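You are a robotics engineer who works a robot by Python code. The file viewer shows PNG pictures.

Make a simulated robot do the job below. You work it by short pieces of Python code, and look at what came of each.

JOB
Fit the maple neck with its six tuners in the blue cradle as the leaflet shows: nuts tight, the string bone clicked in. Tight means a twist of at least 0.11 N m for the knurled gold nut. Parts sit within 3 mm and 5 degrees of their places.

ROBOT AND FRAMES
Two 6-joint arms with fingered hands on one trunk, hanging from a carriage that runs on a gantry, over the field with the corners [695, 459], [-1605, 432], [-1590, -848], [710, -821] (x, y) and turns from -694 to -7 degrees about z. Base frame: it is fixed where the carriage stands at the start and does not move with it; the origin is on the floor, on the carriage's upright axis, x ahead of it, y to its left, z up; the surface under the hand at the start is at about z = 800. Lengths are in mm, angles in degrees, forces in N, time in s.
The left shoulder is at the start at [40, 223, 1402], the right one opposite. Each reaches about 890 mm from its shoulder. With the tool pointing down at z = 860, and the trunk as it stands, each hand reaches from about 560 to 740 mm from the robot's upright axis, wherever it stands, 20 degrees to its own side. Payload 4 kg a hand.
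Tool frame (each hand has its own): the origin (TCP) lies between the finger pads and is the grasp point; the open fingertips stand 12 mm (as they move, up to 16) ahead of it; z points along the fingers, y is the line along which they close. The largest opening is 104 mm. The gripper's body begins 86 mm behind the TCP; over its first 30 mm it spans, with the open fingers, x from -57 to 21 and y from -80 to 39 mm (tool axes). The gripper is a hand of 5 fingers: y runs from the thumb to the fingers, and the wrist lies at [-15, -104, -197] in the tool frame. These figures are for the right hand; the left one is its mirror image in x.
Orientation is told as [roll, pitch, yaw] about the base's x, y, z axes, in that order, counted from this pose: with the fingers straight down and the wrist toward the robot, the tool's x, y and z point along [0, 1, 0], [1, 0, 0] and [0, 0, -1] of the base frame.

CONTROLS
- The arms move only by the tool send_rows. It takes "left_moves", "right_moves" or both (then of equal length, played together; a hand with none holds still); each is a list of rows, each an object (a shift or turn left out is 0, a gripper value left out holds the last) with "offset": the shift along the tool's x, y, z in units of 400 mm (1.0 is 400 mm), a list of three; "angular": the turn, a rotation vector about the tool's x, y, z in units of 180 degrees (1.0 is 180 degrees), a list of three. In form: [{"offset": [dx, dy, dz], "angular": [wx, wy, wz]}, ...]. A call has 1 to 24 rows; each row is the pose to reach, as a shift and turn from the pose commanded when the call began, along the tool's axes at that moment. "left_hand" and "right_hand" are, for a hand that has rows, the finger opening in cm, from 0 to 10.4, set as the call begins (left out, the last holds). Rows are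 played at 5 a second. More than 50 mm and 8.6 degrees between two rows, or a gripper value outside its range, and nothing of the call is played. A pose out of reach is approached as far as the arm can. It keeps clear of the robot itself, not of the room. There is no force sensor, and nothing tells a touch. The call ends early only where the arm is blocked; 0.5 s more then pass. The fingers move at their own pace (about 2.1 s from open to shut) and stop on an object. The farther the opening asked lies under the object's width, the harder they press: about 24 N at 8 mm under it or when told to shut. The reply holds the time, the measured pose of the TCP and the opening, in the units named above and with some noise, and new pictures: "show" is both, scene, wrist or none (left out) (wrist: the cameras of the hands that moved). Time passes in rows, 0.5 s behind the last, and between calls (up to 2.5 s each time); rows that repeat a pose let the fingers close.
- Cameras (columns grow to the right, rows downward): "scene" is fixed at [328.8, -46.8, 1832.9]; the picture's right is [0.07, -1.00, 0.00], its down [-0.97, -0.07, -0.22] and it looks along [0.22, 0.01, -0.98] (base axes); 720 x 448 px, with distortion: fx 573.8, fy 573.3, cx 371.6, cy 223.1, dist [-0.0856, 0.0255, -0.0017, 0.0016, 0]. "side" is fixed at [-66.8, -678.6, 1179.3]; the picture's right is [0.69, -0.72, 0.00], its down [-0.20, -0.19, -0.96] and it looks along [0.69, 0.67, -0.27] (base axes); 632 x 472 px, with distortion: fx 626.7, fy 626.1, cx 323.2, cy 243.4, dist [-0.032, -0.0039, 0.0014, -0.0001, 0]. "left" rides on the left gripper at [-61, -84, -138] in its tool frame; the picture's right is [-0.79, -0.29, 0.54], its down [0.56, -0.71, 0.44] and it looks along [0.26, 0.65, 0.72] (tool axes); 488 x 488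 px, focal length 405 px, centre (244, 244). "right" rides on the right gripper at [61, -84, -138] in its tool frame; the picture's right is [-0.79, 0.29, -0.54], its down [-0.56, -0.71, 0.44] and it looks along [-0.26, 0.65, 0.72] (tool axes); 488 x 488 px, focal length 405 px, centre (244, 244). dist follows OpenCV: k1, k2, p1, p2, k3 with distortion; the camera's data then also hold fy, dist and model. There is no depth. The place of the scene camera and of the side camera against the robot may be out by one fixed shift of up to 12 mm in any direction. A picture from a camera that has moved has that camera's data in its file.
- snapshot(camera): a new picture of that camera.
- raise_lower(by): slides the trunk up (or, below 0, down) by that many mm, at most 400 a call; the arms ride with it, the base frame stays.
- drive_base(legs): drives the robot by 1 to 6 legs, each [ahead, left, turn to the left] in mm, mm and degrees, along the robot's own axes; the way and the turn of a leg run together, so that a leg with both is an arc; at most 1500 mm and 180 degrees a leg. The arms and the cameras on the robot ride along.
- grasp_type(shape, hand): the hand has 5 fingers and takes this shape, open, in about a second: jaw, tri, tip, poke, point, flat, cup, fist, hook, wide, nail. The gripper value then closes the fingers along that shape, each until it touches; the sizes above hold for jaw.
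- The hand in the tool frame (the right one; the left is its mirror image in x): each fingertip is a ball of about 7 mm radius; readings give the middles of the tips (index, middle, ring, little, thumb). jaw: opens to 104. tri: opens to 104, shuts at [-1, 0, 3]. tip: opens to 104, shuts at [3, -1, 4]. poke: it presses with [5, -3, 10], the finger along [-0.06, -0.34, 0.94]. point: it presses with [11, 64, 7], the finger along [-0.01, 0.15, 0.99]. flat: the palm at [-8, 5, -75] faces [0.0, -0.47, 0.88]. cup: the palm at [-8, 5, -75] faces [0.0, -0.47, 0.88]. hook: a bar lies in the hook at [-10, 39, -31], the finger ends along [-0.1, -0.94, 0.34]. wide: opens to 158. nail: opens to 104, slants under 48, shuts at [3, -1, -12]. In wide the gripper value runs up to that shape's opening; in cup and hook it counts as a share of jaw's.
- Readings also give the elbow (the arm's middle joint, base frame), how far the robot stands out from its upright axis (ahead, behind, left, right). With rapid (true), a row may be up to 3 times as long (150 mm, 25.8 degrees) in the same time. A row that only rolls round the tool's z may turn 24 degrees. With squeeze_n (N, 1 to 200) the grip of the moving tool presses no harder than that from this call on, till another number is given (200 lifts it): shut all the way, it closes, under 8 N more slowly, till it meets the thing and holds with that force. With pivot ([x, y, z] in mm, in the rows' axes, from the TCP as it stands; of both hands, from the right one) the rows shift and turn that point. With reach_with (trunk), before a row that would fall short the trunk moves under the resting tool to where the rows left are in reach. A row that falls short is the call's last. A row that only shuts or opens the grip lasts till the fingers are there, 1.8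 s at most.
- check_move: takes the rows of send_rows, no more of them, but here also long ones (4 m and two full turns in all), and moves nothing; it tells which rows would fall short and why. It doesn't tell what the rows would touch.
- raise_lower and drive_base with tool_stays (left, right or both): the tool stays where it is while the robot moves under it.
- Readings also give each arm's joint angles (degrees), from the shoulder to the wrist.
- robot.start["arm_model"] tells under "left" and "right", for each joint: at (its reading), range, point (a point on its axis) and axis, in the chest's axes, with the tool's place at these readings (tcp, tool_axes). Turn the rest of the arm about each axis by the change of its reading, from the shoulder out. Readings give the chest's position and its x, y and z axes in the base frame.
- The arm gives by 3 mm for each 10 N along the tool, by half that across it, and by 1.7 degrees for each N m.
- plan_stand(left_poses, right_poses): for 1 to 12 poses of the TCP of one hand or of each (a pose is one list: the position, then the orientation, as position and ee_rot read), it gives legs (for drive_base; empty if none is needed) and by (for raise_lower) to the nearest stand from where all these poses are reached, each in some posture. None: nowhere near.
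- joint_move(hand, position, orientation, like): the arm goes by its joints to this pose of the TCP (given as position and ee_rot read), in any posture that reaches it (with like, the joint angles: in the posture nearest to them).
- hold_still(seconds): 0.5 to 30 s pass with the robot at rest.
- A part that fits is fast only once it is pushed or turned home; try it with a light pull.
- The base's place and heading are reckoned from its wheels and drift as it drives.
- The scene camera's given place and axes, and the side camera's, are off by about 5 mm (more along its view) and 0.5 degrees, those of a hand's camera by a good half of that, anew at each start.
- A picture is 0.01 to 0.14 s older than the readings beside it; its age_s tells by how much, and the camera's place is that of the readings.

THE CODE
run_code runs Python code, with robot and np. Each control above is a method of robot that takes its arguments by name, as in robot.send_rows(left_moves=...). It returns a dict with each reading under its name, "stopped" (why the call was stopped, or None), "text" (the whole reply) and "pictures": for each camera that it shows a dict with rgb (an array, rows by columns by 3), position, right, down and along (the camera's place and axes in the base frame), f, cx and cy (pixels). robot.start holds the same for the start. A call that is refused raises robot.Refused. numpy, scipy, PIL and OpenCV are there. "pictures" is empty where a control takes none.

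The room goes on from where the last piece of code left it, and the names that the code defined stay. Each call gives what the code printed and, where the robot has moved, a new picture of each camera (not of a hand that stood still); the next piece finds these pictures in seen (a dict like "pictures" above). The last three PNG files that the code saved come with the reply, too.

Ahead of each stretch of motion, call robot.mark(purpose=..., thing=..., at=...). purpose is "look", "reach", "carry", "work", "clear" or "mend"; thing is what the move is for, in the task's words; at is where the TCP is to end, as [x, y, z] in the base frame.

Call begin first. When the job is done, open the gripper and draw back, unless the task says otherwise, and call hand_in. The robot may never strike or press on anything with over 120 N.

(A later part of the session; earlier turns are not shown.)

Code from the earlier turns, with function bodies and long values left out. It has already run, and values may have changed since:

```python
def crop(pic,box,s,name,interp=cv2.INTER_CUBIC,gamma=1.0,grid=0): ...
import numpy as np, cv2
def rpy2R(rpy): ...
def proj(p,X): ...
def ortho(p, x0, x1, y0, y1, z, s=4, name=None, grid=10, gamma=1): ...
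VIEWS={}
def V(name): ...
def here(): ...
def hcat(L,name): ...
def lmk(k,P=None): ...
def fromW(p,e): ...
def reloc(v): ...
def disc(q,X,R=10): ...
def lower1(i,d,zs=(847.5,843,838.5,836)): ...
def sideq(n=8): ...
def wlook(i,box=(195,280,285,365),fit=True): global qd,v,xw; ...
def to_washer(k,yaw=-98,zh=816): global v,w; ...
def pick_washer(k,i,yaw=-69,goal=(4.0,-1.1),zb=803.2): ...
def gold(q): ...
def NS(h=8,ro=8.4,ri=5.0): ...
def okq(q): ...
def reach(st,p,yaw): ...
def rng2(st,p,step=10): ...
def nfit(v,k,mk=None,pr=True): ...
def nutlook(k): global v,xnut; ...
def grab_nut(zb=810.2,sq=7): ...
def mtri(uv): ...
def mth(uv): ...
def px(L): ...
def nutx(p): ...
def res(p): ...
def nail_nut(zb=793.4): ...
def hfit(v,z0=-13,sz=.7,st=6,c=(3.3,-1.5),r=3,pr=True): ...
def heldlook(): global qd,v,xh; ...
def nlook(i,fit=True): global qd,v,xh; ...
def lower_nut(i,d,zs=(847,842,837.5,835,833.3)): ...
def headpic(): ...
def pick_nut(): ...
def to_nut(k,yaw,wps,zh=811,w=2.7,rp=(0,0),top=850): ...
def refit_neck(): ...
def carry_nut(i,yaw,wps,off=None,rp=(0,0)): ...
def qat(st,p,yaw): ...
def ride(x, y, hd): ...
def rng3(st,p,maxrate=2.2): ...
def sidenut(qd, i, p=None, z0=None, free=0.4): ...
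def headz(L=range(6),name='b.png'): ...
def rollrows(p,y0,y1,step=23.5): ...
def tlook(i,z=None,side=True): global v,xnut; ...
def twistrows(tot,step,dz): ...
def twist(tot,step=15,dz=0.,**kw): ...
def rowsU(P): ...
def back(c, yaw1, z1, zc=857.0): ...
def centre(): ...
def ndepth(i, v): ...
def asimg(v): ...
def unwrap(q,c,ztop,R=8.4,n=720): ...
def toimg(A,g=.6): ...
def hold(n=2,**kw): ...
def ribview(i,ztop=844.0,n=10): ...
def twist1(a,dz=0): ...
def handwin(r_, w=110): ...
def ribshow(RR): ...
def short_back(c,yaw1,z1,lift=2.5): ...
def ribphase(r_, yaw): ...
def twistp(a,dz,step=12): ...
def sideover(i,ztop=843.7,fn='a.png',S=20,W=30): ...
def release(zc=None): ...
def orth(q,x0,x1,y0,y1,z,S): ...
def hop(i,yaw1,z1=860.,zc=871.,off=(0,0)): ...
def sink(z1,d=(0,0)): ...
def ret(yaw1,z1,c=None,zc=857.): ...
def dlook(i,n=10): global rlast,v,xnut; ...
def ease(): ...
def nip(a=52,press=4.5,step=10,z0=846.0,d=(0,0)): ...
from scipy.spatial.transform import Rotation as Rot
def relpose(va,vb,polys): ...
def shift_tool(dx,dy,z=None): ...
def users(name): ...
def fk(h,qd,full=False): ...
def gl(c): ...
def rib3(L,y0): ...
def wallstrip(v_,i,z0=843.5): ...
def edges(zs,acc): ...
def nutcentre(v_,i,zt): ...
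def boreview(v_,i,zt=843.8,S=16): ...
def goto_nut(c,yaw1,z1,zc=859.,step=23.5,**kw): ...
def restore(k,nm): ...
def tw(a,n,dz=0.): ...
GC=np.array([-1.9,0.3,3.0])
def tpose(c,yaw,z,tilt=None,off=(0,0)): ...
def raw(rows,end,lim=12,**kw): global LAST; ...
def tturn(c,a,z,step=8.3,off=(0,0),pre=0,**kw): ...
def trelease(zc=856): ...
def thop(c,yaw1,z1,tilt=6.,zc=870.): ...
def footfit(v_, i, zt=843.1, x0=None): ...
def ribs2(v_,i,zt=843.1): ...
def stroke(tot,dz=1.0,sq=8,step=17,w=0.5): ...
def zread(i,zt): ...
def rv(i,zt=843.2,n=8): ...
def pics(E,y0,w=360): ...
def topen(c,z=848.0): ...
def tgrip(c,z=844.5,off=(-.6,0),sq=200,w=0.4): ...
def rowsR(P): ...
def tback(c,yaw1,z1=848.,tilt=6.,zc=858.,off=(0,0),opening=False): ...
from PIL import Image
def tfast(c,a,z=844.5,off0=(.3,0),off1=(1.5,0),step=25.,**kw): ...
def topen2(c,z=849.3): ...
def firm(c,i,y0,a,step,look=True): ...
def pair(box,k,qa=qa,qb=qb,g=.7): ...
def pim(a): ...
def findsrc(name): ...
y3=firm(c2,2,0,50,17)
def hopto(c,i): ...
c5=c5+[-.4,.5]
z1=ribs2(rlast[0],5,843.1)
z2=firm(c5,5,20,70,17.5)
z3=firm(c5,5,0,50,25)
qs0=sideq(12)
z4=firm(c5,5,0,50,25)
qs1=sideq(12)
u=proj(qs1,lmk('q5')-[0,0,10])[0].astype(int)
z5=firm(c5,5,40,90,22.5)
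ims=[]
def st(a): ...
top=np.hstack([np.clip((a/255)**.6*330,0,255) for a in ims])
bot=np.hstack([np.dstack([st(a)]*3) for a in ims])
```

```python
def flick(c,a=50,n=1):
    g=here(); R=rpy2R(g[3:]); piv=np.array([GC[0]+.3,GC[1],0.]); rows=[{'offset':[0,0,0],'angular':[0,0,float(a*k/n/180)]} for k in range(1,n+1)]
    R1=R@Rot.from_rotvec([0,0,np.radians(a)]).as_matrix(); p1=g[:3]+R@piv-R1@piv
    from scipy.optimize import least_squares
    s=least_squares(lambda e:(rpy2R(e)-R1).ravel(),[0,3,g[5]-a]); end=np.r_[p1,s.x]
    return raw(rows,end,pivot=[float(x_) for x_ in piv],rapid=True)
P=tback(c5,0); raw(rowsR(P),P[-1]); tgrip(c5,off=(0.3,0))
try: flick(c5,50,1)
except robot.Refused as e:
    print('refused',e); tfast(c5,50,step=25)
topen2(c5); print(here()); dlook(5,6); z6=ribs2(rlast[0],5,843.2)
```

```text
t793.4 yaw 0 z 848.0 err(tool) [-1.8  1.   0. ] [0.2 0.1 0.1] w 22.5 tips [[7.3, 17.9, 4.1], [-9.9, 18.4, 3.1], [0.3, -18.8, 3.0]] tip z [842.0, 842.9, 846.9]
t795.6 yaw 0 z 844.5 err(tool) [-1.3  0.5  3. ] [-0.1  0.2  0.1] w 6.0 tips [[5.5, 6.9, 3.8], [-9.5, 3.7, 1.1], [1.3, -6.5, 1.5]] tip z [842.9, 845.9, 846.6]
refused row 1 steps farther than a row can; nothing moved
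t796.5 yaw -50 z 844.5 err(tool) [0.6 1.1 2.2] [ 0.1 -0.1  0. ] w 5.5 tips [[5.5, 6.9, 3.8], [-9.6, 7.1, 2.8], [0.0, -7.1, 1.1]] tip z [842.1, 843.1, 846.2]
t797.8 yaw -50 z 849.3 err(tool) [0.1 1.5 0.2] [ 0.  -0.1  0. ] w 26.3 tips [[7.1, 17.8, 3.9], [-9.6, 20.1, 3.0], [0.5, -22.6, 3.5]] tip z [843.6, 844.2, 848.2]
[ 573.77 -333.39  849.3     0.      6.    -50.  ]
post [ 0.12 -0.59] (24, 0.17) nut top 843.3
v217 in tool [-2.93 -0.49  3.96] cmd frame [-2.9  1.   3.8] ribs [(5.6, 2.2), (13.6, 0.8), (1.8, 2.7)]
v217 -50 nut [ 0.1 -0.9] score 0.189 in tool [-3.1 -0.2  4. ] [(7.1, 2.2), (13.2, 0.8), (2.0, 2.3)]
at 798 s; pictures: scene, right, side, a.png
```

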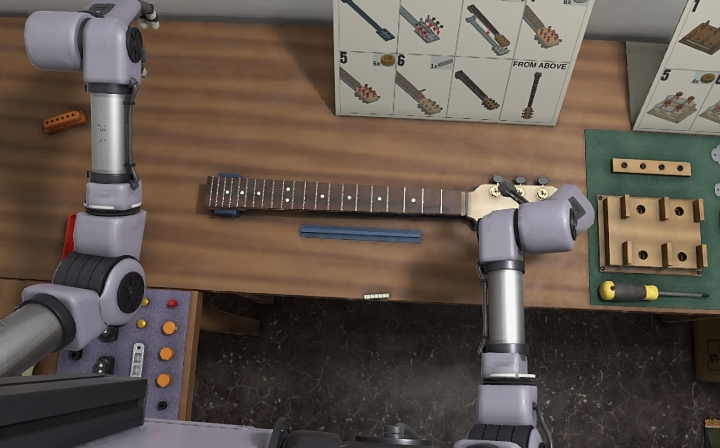

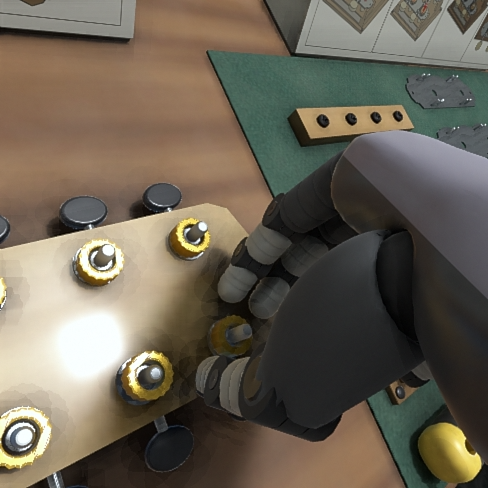

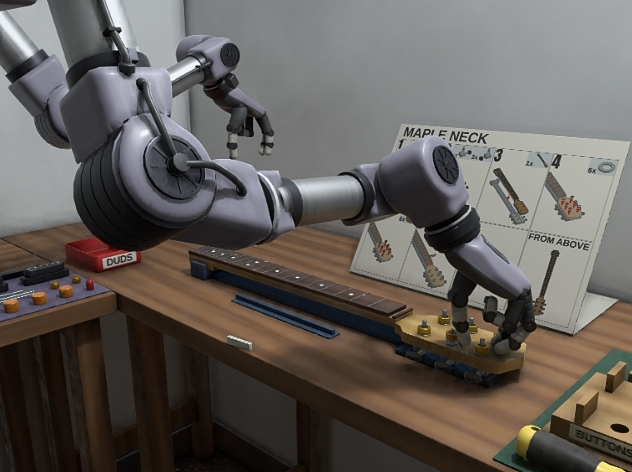

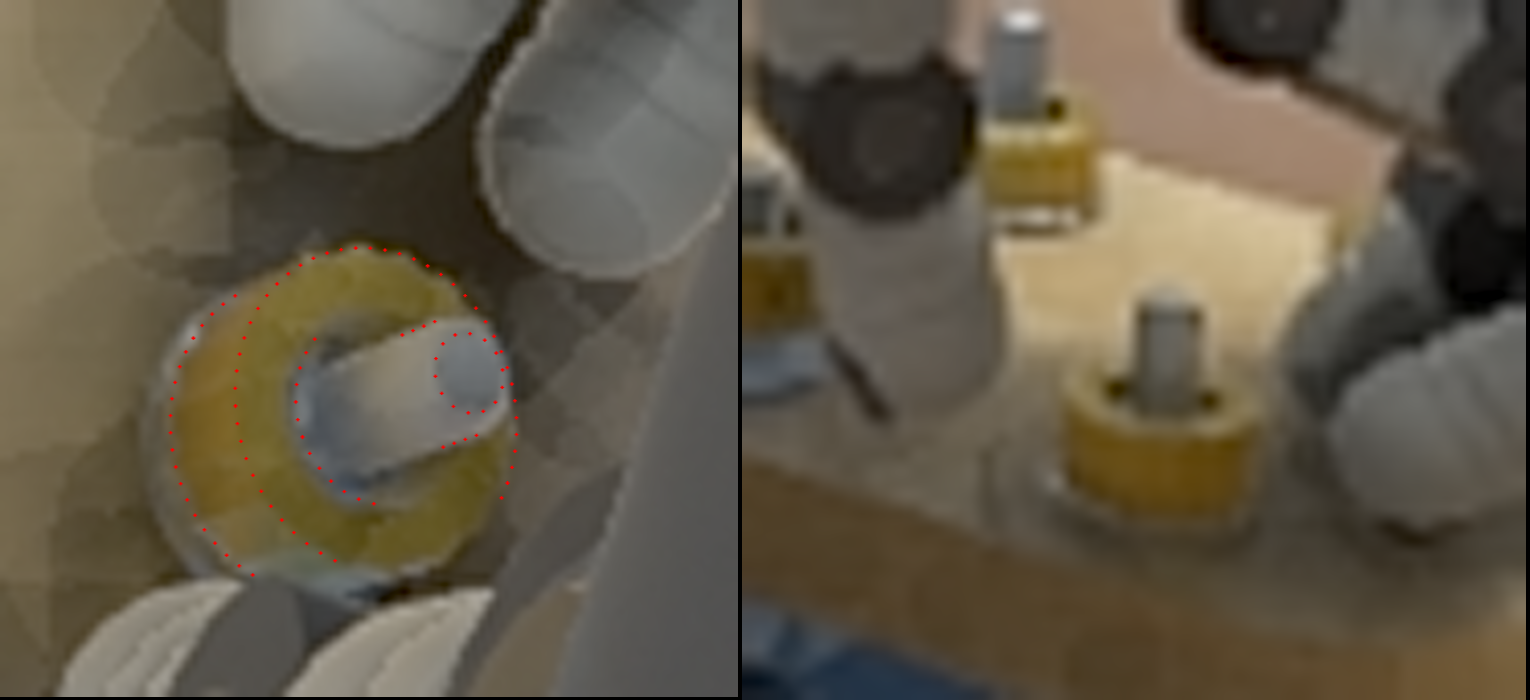

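```python
c4=lmk('q4')[:2]+[.3,-1.2]
robot.mark(purpose="reach",thing="knurled gold nut",at=[float(c4[0]),float(c4[1]),850])
hopto(c4,4); refit_neck()
```

```text
t800.1 yaw 55 z 860.0 err(tool) [-0.3 -0.3 -0.8] [ 0.  -0.4  0.3] w 24.5 tips [[7.1, 17.8, 3.9], [-9.9, 18.6, 3.4], [0.1, -19.4, 3.6]] tip z [855.3, 855.8, 855.6]
v218 ['q3', 'e8'] nut-post [ 0.15 -1.3 ] (38, 0.16) in tool [-2.08  0.32 12.15] tcp-cmd [-0.71 -0.63 -0.25]
e0 [-2.5 -1.8] e1 [-2.2 -1.7] e2 [-2.1 -1.4] e3 [-1.9 -1.6] e4 [-2.  -1.7] e5 [-1.7 -1.4] e6 [-1.5 -1.7] e7 [-0.9 -1.6] e8 [-0.8 -1.6]
at 800 s; pictures: scene, right, side, a.png
```

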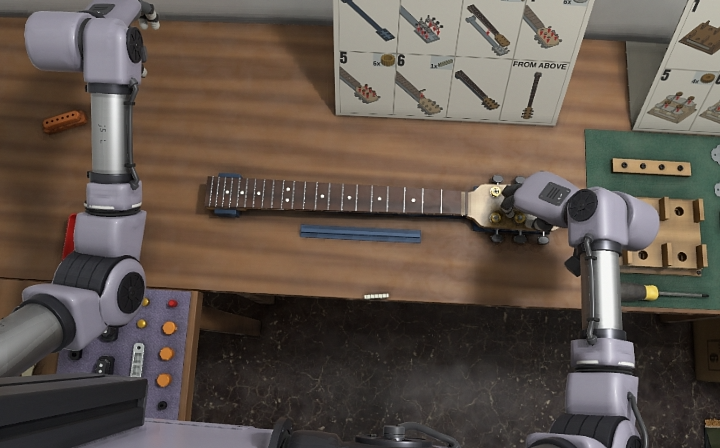

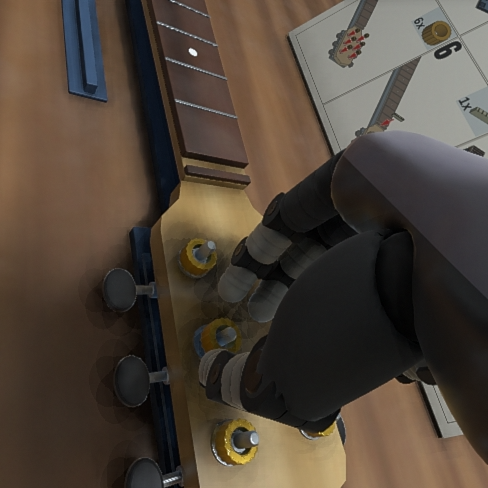

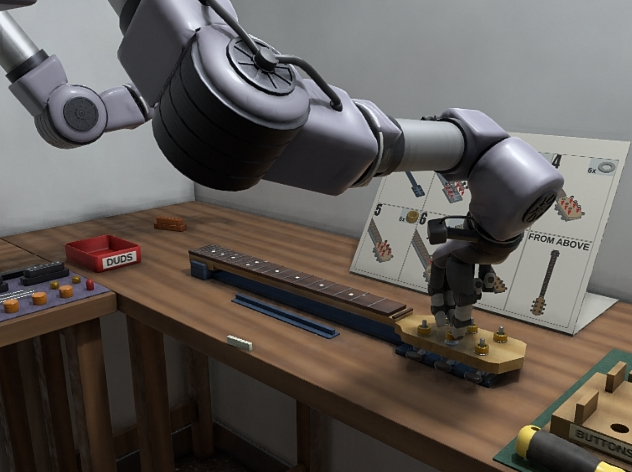

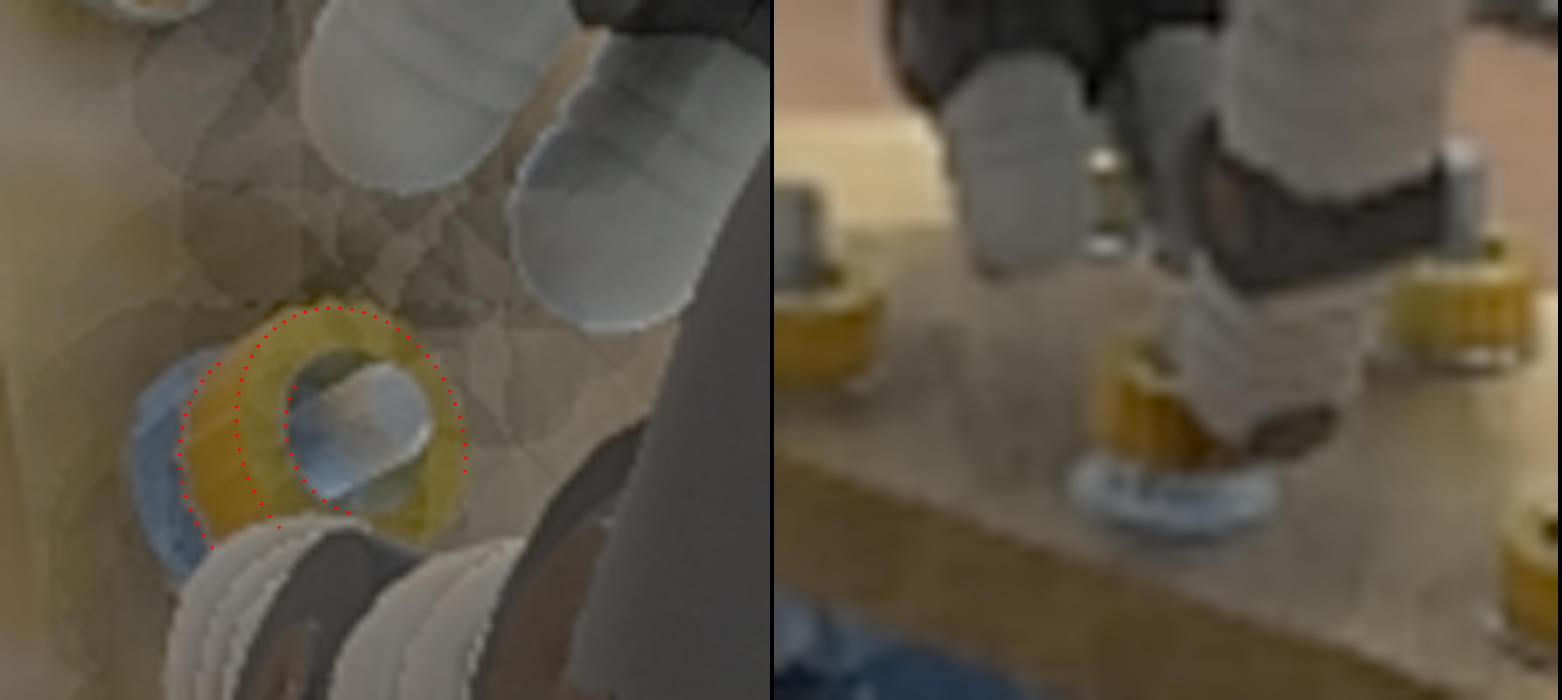

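```python
robot.mark(purpose="work",thing="knurled gold nut",at=[float(c4[0]),float(c4[1]),848.5])
sink(849.3); stroke(200,1.0); ret(55,848.7,c=c4); stroke(200,0.8); ret(55,848.5,c=c4); stroke(200,0.8); ret(55,848.3,c=c4); dlook(4,6)
```

```text
t800.9 yaw 55 z 849.3 err(tool) [-1.3 -0.8 -0.9] [0.1 0.  0. ] w 24.5 tips [[7.1, 17.8, 3.9], [-9.9, 18.6, 3.4], [0.1, -19.4, 3.6]] tip z [844.5, 845.0, 844.8]
t805.5 yaw -145 z 848.3 err(tool) [ 0.3 -0.8 -0.2] [ 0.2 -0.1  0.1] w 12.3 tips [[6.3, 11.6, 2.9], [-10.3, 10.5, 2.9], [-0.1, -13.2, 2.6]] tip z [845.2, 845.2, 845.5]
t809.8 yaw 55 z 848.7 err(tool) [ 0.3 -0.4 -0.5] [0.  0.2 0.2] w 23.1 tips [[7.3, 18.3, 2.6], [-10.2, 16.9, 3.1], [-0.6, -17.9, 2.8]] tip z [845.6, 845.1, 845.4]
t814.1 yaw -145 z 847.9 err(tool) [ 0.  -0.8 -2.2] [ 0.1 -0.1  0.1] w 12.1 tips [[6.0, 10.1, 2.9], [-10.3, 10.9, 2.5], [-1.4, -13.8, 2.5]] tip z [842.8, 843.2, 843.2]
t818.4 yaw 55 z 848.5 err(tool) [-0.1 -0.1  0.1] [ 0.1 -0.2 -0.1] w 21.5 tips [[6.8, 17.7, 4.2], [-9.9, 18.0, 3.7], [0.6, -19.0, 2.8]] tip z [844.4, 844.9, 845.8]
t822.7 yaw -145 z 847.7 err(tool) [-0.1 -1.2 -1.4] [0.2 0.2 0.2] w 9.5 tips [[5.3, 11.5, 4.2], [-10.0, 11.1, 3.0], [0.5, -13.4, 3.4]] tip z [842.1, 843.3, 842.9]
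t826.9 yaw 55 z 848.3 err(tool) [-0.7 -0.5 -1.2] [-0.2 -0.2  0.1] w 21.3 tips [[7.1, 17.9, 3.1], [-10.1, 19.1, 4.4], [0.4, -18.9, 2.9]] tip z [844.0, 842.7, 844.2]
post [ 0.98 -0.7 ] (16, 0.29) nut top 844.5
v219 in tool [-2.08  0.48  3.07] cmd frame [-2.8  0.   4.3] ribs [(0.5, 1.3), (5.8, 0.2), (16.2, 3.4)]
at 827 s; pictures: scene, right, side, a.png
```

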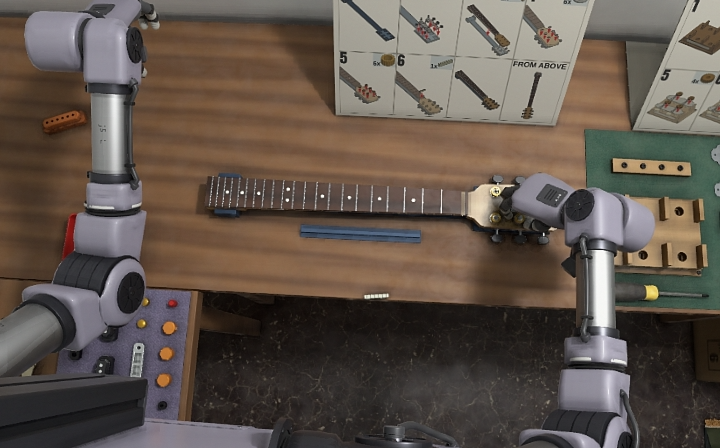

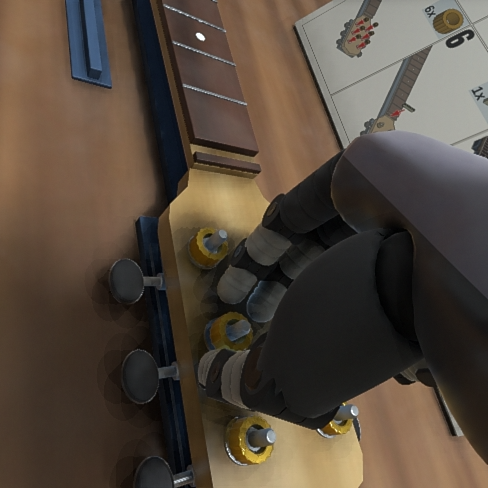

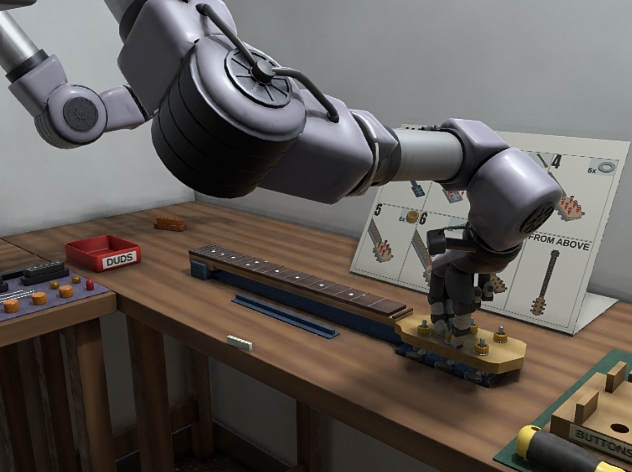

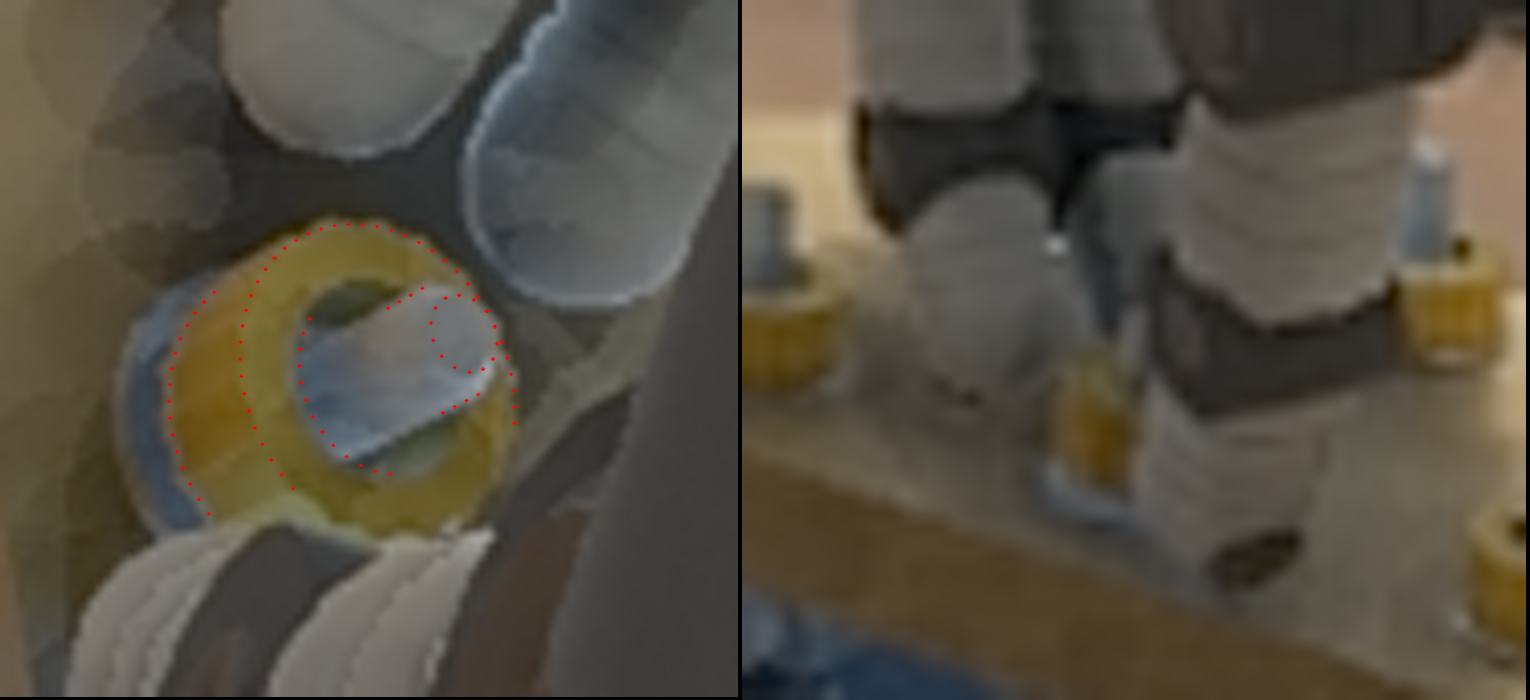

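```python
stroke(200,0.8); ret(55,847.8,c=c4); stroke(200,0.9)
P=tback(c4,40,opening=True); raw(rowsR(P),P[-1],right_hand=2.2); dlook(4,6); w0=ribs2(rlast[0],4,843.3)
```

```text
t831.2 yaw -145 z 847.5 err(tool) [ 0.6 -1.3 -1.3] [0.2 0.  0.2] w 9.3 tips [[6.0, 8.6, 3.8], [-10.2, 9.0, 3.0], [0.3, -10.9, 2.3]] tip z [842.4, 843.2, 843.9]
t835.4 yaw 55 z 847.8 err(tool) [-0.4  1.  -0.4] [0.2 0.  0. ] w 22.0 tips [[7.9, 17.8, 4.0], [-10.0, 17.8, 4.1], [0.0, -19.9, 3.2]] tip z [843.4, 843.3, 844.2]
t839.7 yaw -145 z 846.9 err(tool) [-0.8 -1.  -1.8] [ 0.2  0.  -0.1] w 10.8 tips [[6.0, 8.4, 2.1], [-9.4, 10.2, 3.2], [0.0, -9.6, 2.2]] tip z [843.0, 841.9, 842.9]
t844.0 yaw 40 z 848.0 err(tool) [-0.8  0.4  0. ] [ 0.  -0.1  0.1] w 20.8 tips [[6.8, 17.9, 3.8], [-9.8, 18.3, 4.1], [0.5, -18.7, 3.4]] tip z [842.3, 842.0, 846.6]
post [ 0.39 -0.71] (19, 0.14) nut top 844.0
v220 in tool [-1.36 -0.29  3.41] cmd frame [-2.2  0.1  3.4] ribs [(12.1, 1.4), (20.0, 1.5), (7.6, 3.5)]
v220 40 nut [ 0.7 -0.7] score 0.19 in tool [-1.6  0.   4.1] [(11.4, 1.3), (0.1, 1.5), (7.5, 3.6)]
at 848 s; pictures: scene, right, side, a.png
```

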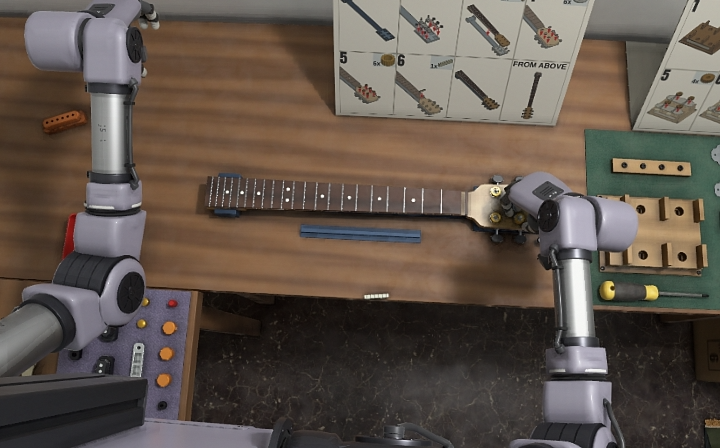

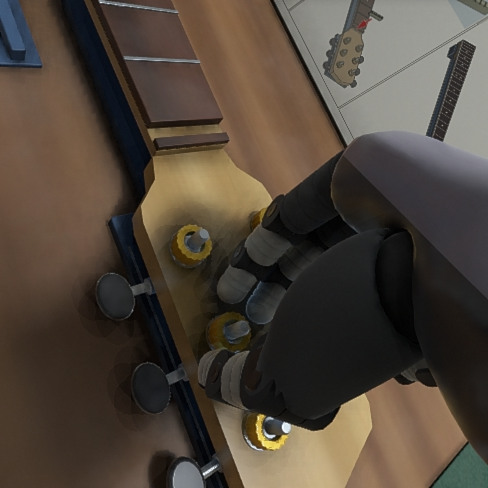

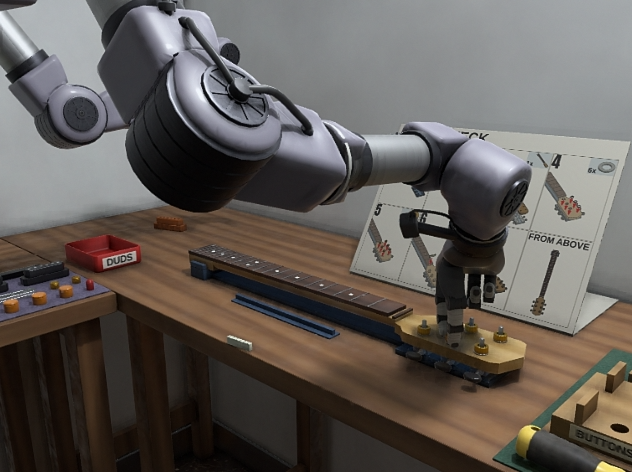

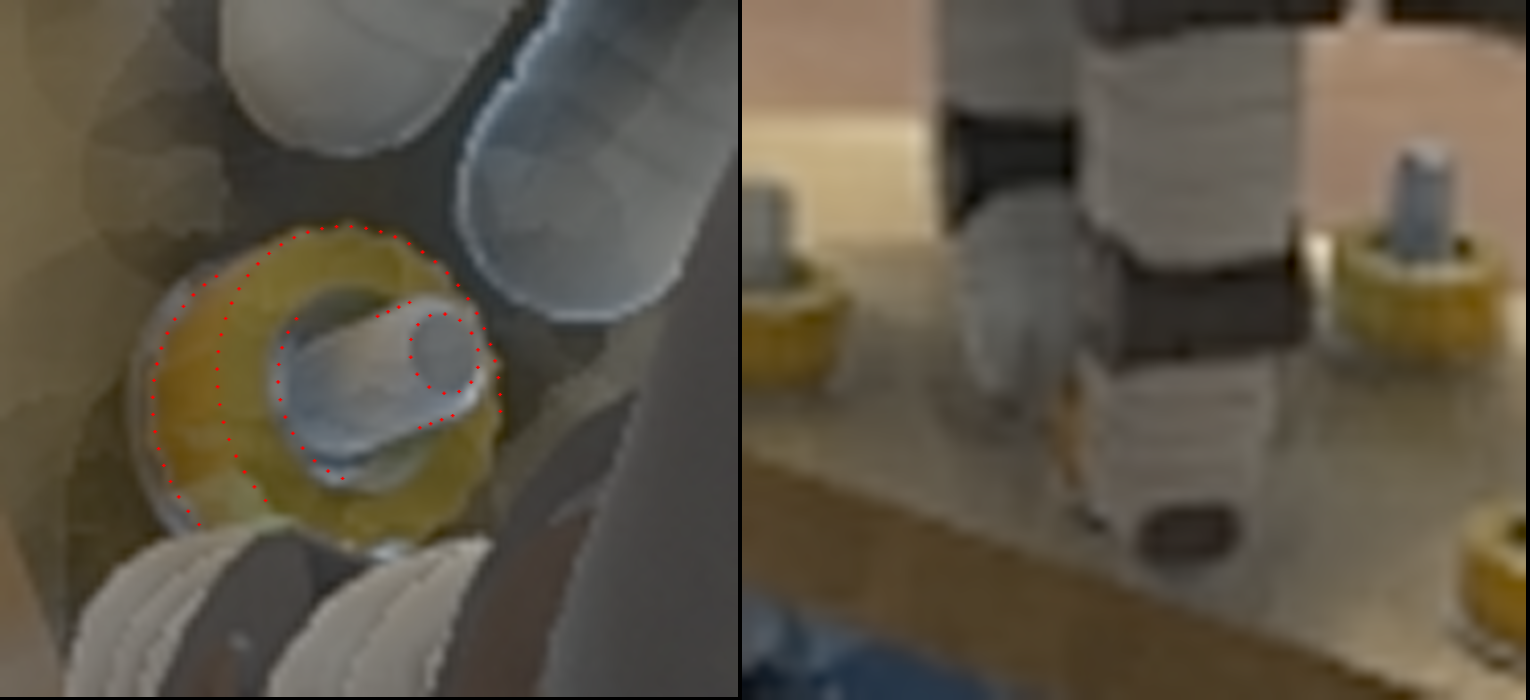

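```python
tgrip(c4,off=(0.3,0)); tfast(c4,90,step=22.5); topen2(c4); dlook(4,4); w1=ribs2(rlast[0],4,843.6)
w2=firm(c4,4,40,90,22.5); w3=firm(c4,4,40,90,22.5)
```

```text
t852.7 yaw 40 z 844.5 err(tool) [-2.4 -0.6  2.8] [0.1 0.1 0.1] w 5.1 tips [[6.2, 9.1, 3.8], [-10.5, 6.1, 3.8], [0.3, -6.7, 1.1]] tip z [842.7, 843.0, 847.0]
t854.0 yaw -50 z 844.5 err(tool) [-0.   1.   2.8] [0.  0.5 0. ] w 5.1 tips [[6.2, 7.9, 4.3], [-10.5, 6.1, 3.8], [-1.2, -8.1, 0.6]] tip z [842.1, 842.8, 847.4]
t855.3 yaw -50 z 849.3 err(tool) [ 1.6  1.2 -1.1] [0.  0.3 0. ] w 23.5 tips [[7.1, 18.5, 4.8], [-10.0, 18.6, 4.5], [-0.2, -23.3, 3.1]] tip z [841.4, 841.7, 847.5]
post [ 0.28 -0.39] (23, 0.11) nut top 843.7
v221 in tool [-3.05  0.19  4.15] cmd frame [-1.5  1.4  5.2] ribs [(6.7, 2.3), (6.9, 0.3), (3.0, 3.6)]
v221 -50 nut [ 0.1 -0.4] score 0.216 in tool [-3.2  0.1  4.3] [(6.3, 2.2), (5.6, 0.3), (1.8, 3.6)]
t857.3 yaw 40 z 848.0 err(tool) [-1.3  0.1 -0.2] [-0.2 -0.1  0. ] w 22.1 tips [[7.1, 18.5, 4.8], [-9.9, 18.2, 4.3], [0.0, -19.3, 2.3]] tip z [841.1, 841.6, 847.5]
t859.5 yaw 40 z 844.5 err(tool) [0.3 0.4 4.5] [-0.2  0.   0. ] w 6.1 tips [[6.0, 8.4, 4.3], [-10.2, 7.5, 2.5], [0.6, -7.2, 0.6]] tip z [843.7, 845.6, 849.1]
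t860.8 yaw -50 z 844.5 err(tool) [1.2 3.1 3. ] [ 0.2 -0.1  0.2] w 6.0 tips [[6.1, 8.0, 3.7], [-10.2, 7.5, 2.5], [-2.2, -10.1, 2.6]] tip z [842.7, 843.9, 845.7]
t862.1 yaw -50 z 849.3 err(tool) [-0.2  1.1  0.2] [0.  0.  0.2] w 24.2 tips [[6.9, 18.0, 4.8], [-9.9, 17.5, 3.4], [0.2, -21.1, 3.1]] tip z [842.7, 844.2, 848.5]
post [ 0.42 -0.56] (18, 0.12) nut top 843.2
v222 in tool [-1.81 -0.21  4.17] cmd frame [-2.   0.9  4. ] ribs [(4.2, 3.1), (10.0, 1.5), (1.6, 2.4)]
v222 -50 nut [ 0.4 -1. ] score 0.202 in tool [-2.1  0.1  4.1] [(6.8, 3.1), (10.9, 1.3), (1.9, 2.1)]
t864.1 yaw 40 z 848.0 err(tool) [-1.   1.2  0.3] [0.1 0.  0. ] w 23.5 tips [[6.9, 18.0, 4.8], [-9.9, 17.5, 3.4], [-0.1, -18.9, 3.3]] tip z [841.5, 843.0, 846.9]
t866.4 yaw 40 z 844.5 err(tool) [-2.1  0.8  3.6] [0.1 0.  0. ] w 6.7 tips [[5.9, 7.4, 2.4], [-10.1, 8.2, 4.0], [1.3, -7.6, 2.2]] tip z [844.8, 843.2, 846.6]
t867.9 yaw -50 z 844.5 err(tool) [-1.9  1.1  2.5] [-0.2  0.   0.2] w 5.8 tips [[5.5, 9.2, 2.5], [-9.3, 3.7, 2.7], [-2.0, -5.2, 0.8]] tip z [843.5, 843.8, 846.6]
t869.2 yaw -50 z 849.3 err(tool) [-0.1  0.3 -1.4] [-0.2  0.1  0.1] w 27.4 tips [[6.1, 18.1, 3.2], [-10.5, 22.7, 4.0], [0.9, -23.1, 3.1]] tip z [842.8, 841.5, 847.2]
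post [ 0.51 -0.41] (22, 0.15) nut top 843.4
v223 in tool [-1.6   0.39  3.36] cmd frame [-1.7  0.7  4.7] ribs [(10.8, 2.4), (14.0, 0.2), (6.8, 2.1)]
v223 -50 nut [ 0.4 -0.6] score 0.206 in tool [-1.8  0.5  3.6] [(11.1, 2.1), (15.2, 0.2), (6.2, 2.1)]
at 869 s; pictures: scene, right, side, a.png
```

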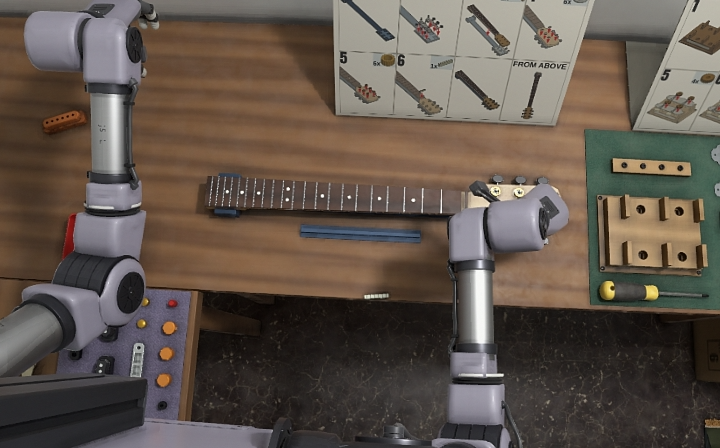

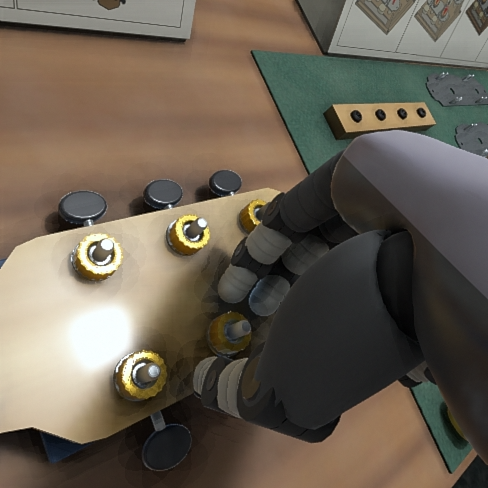

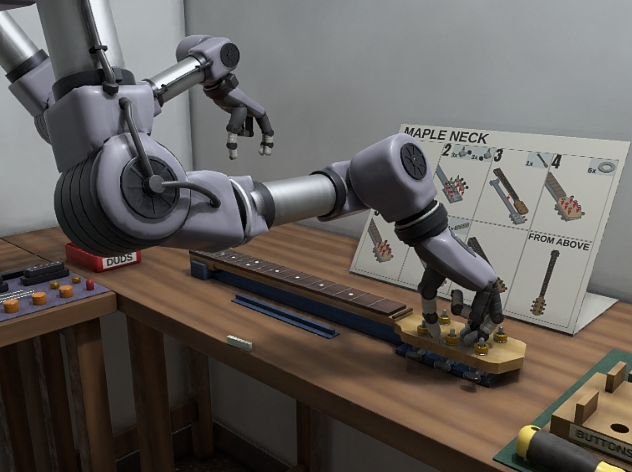

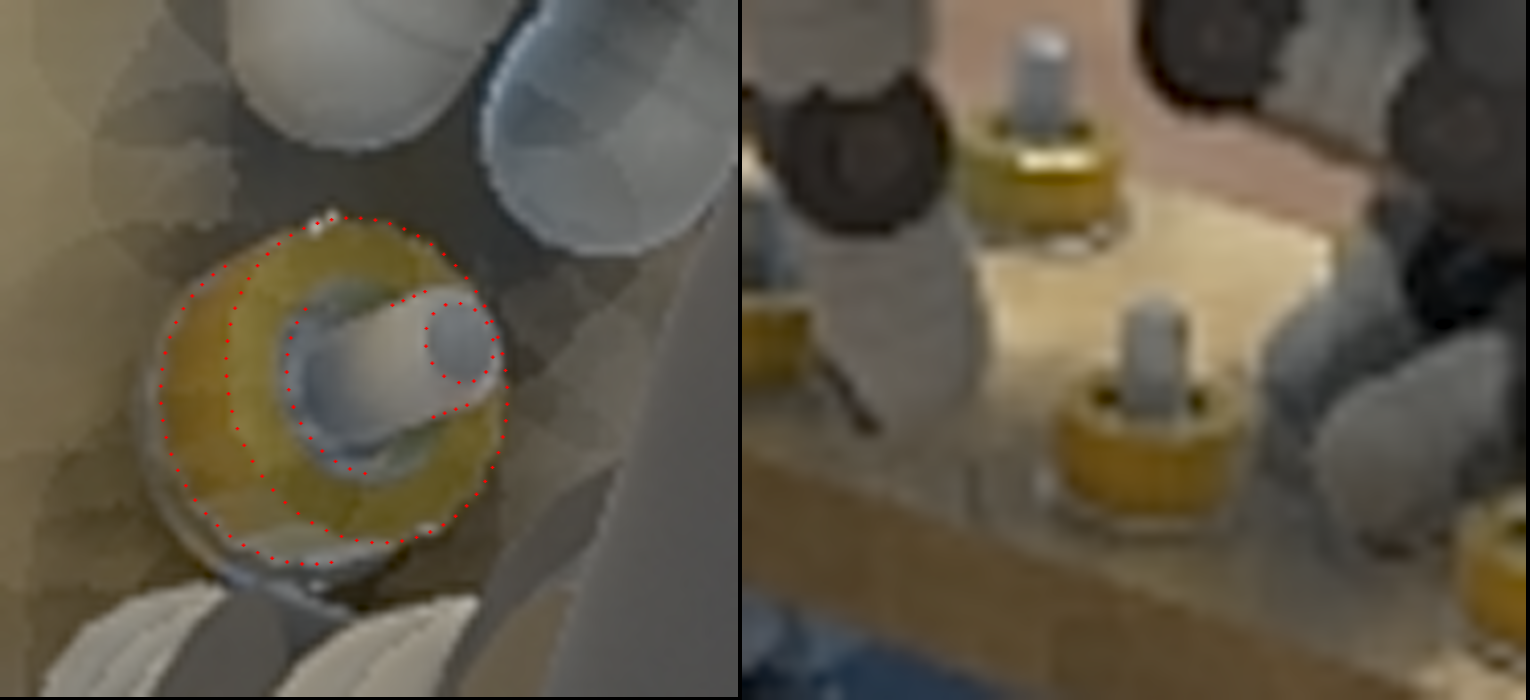

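```python
def dphase(a,b):
    ya,yb=[VIEWS[x[0]]['cmd'][5] for x in (a,b)]; pa,pb=ribphase(a,ya),ribphase(b,yb); z=0
    for k,wt in ((0,1),(2,1.5)): z+=wt*min(pa[k][1],pb[k][1])*np.exp(1j*np.radians(18*(pb[k][0]-pa[k][0])))
    return np.degrees(np.angle(z))/18
def snug(c,i,prev,angs=(75,50,75,50,75),need=2):
    ok=0
    for a in angs:
        cur=firm(c,i,a-50,a,25); d=dphase(prev,cur); print('  >>> change',round(d,1)); prev=cur
        ok=ok+1 if abs(d)<3.2 else 0
        if ok>=need: break
    return prev,ok
w4,ok=snug(c4,4,w3,angs=(75,50,75)); print(ok)
```

```text
t871.3 yaw 25 z 848.0 err(tool) [-1.4  0.2 -0.7] [ 0.   0.  -0.2] w 22.7 tips [[6.1, 18.1, 3.2], [-9.8, 17.8, 4.0], [-0.2, -19.8, 2.5]] tip z [842.2, 841.5, 846.9]
t873.4 yaw 25 z 844.5 err(tool) [-1.4  0.2  2.9] [-0.2  0.2 -0.1] w 5.3 tips [[6.5, 7.7, 2.5], [-10.9, 6.4, 2.7], [0.5, -6.1, 1.8]] tip z [844.1, 844.0, 846.2]
t874.5 yaw -50 z 844.5 err(tool) [-2.1  2.8  3.6] [-0.1  0.1  0.1] w 4.8 tips [[5.6, 8.1, 4.0], [-10.9, 6.4, 2.7], [-3.4, -7.7, 1.1]] tip z [843.0, 844.4, 847.5]
t875.8 yaw -50 z 849.3 err(tool) [ 1.1  0.4 -1.2] [-0.2  0.2 -0.1] w 26.2 tips [[6.9, 17.9, 4.3], [-9.8, 18.6, 2.4], [0.8, -22.7, 3.5]] tip z [842.0, 843.8, 847.0]
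post [ 0.55 -0.63] (25, 0.2) nut top 843.3
v224 in tool [-2.44  0.17  4.3 ] cmd frame [-1.4  0.5  5.5] ribs [(7.9, 2.4), (4.6, 0.5), (4.9, 2.3)]
v224 -50 nut [ 0.6 -0.9] score 0.207 in tool [-2.6  0.4  4.4] [(9.2, 2.5), (6.2, 0.5), (5.7, 2.2)]
  >>> change -1.1
t877.8 yaw 0 z 848.0 err(tool) [0.6 1.  0.5] [-0.1 -0.1  0. ] w 24.2 tips [[6.9, 17.9, 4.3], [-9.6, 17.8, 2.6], [0.5, -18.7, 2.9]] tip z [842.3, 844.0, 847.5]
t880.1 yaw 0 z 844.5 err(tool) [-0.7  0.6  3.3] [-0.2  0.1  0.1] w 7.7 tips [[5.8, 8.8, 3.2], [-10.6, 7.7, 3.1], [0.0, -7.4, 1.4]] tip z [843.6, 843.8, 847.1]
t881.0 yaw -50 z 844.5 err(tool) [0.6 1.9 3.1] [ 0.2 -0.2  0.3] w 6.5 tips [[5.8, 5.0, 2.8], [-9.8, 9.1, 3.1], [-4.0, -7.6, 0.9]] tip z [844.1, 843.4, 847.3]
t882.5 yaw -50 z 849.3 err(tool) [-0.1  0.8 -0.8] [ 0.  -0.1  0.3] w 22.6 tips [[6.7, 19.0, 4.1], [-9.8, 17.9, 4.3], [-0.3, -19.9, 2.9]] tip z [842.3, 842.3, 847.6]
post [ 0.56 -0.94] (22, 0.13) nut top 843.1
v225 in tool [-2.4 -0.6  4.3] cmd frame [-2.5  0.2  5.1] ribs [(6.4, 2.3), (14.7, 0.9), (2.9, 2.9)]
v225 -50 nut [ 0.1 -0.5] score 0.196 in tool [-2.5 -1.2  4.3] [(3.6, 1.6), (12.6, 1.1), (19.2, 2.8)]
  >>> change -6.2
t884.5 yaw 25 z 848.0 err(tool) [ 0.  -0.9  0.7] [0.  0.  0.2] w 22.6 tips [[6.7, 18.3, 3.9], [-9.8, 17.9, 4.3], [0.1, -19.5, 3.4]] tip z [843.0, 842.7, 847.5]
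t886.4 yaw 25 z 844.5 err(tool) [-2.2 -1.2  3.3] [-0.3  0.2  0.4] w 4.9 tips [[6.5, 10.5, 3.8], [-10.0, 2.3, 1.5], [0.2, -5.5, 1.3]] tip z [843.0, 846.2, 847.2]
t887.5 yaw -50 z 844.5 err(tool) [-2.5  2.2  3.2] [-0.2  0.   0. ] w 5.5 tips [[6.1, 9.6, 3.4], [-9.9, 5.4, 1.6], [-4.5, -6.1, 0.5]] tip z [843.1, 845.3, 847.6]
t888.7 yaw -50 z 849.3 err(tool) [ 0.8  0.2 -1.6] [-0.2 -0.1 -0.2] w 21.6 tips [[7.3, 18.8, 4.3], [-10.6, 17.6, 3.6], [-0.1, -20.1, 3.0]] tip z [841.5, 842.3, 846.8]
post [ 0.52 -0.55] (25, 0.11) nut top 842.9
v226 in tool [-2.11  0.5   4.09] cmd frame [-1.3  0.7  5.7] ribs [(0.7, 2.4), (11.6, 1.1), (17.7, 2.9)]
v226 -50 nut [ 0.5 -0.7] score 0.194 in tool [-2.2  0.6  3.8] [(2.7, 2.4), (11.6, 0.7), (17.8, 2.4)]
  >>> change -1.2
1
at 889 s; pictures: scene, right, side, a.png
```

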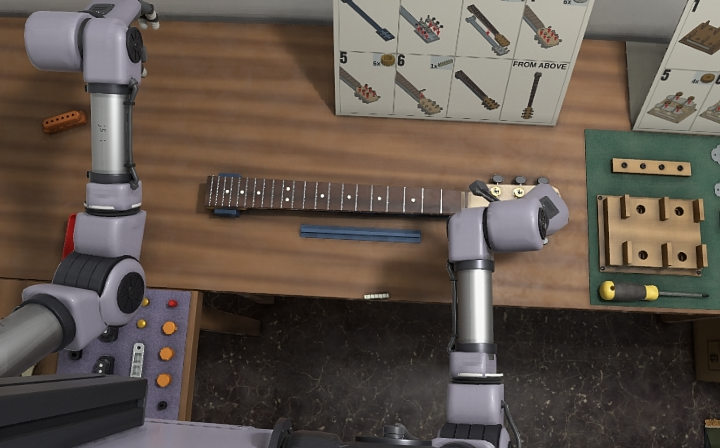

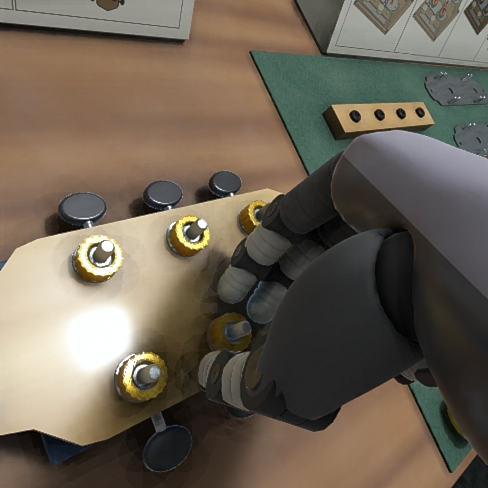

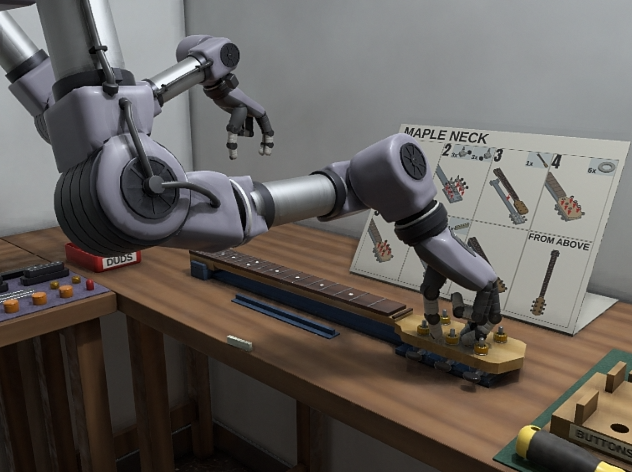

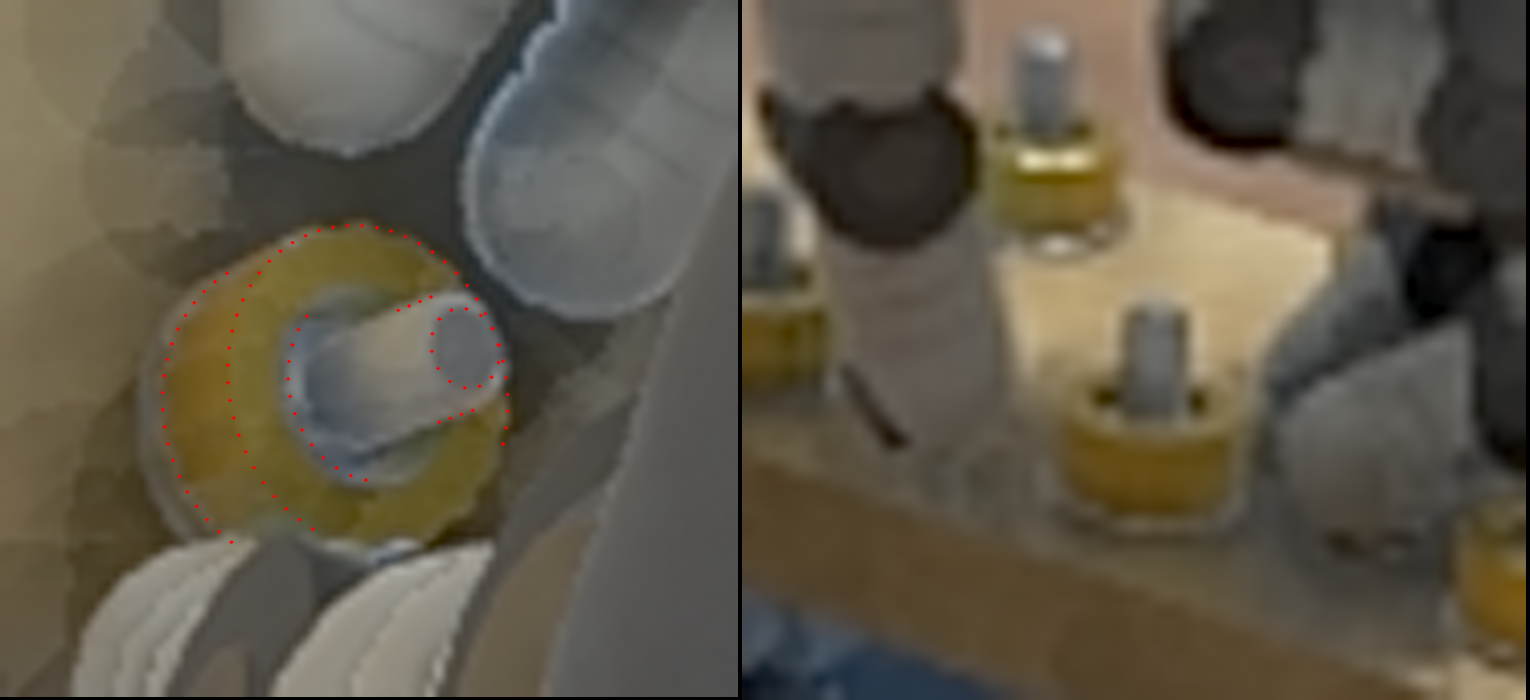

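```python
def twist(c,i,a):
    tgrip(c,off=(-.3,0)); tfast(c,a,off0=(-.3,0),off1=(.7,0),step=25.2); topen2(c); dlook(i,6); return ribs2(rlast[0],i,843.1)
def firm(c,i,y0,a,step=25,look=True):
    P=tback(c,y0); raw(rowsR(P),P[-1]); return twist(c,i,a)
def hoplean(c,yaw=25):
    robot.mark(purpose="reach",thing="knurled gold nut",at=[float(c[0]),float(c[1]),848])
    P=thop(c,yaw,848.,tilt=6.); raw(rowsR(P),P[-1])
    robot.mark(purpose="work",thing="knurled gold nut",at=[float(c[0]),float(c[1]),845])
c2=lmk('q2')[:2]+[.1,-1.8]
hoplean(c2); dlook(2,4); y4=ribs2(rlast[0],2,843.1); print(dphase(y3,y4))
```

```text
t891.0 yaw 25 z 848.0 err(tool) [-0.7  1.7  0.4] [ 0.1 -0.3  0.2] w 22.3 tips [[7.3, 18.8, 4.3], [-10.6, 17.6, 3.6], [0.4, -18.7, 2.8]] tip z [842.0, 842.8, 847.4]
post [-0.09 -0.08] (21, 0.25) nut top 843.2
v227 in tool [-0.57 -0.94  3.33] cmd frame [-1.3  0.8  3. ] ribs [(19.9, 2.2), (6.2, 1.6), (12.7, 1.7)]
v227 25 nut [ 0.3 -0.1] score 0.203 in tool [-0.7 -0.6  3.4] [(1.8, 2.2), (7.1, 1.7), (13.6, 1.7)]
5.242070771158763
at 891 s; pictures: scene, right, side, a.png
```

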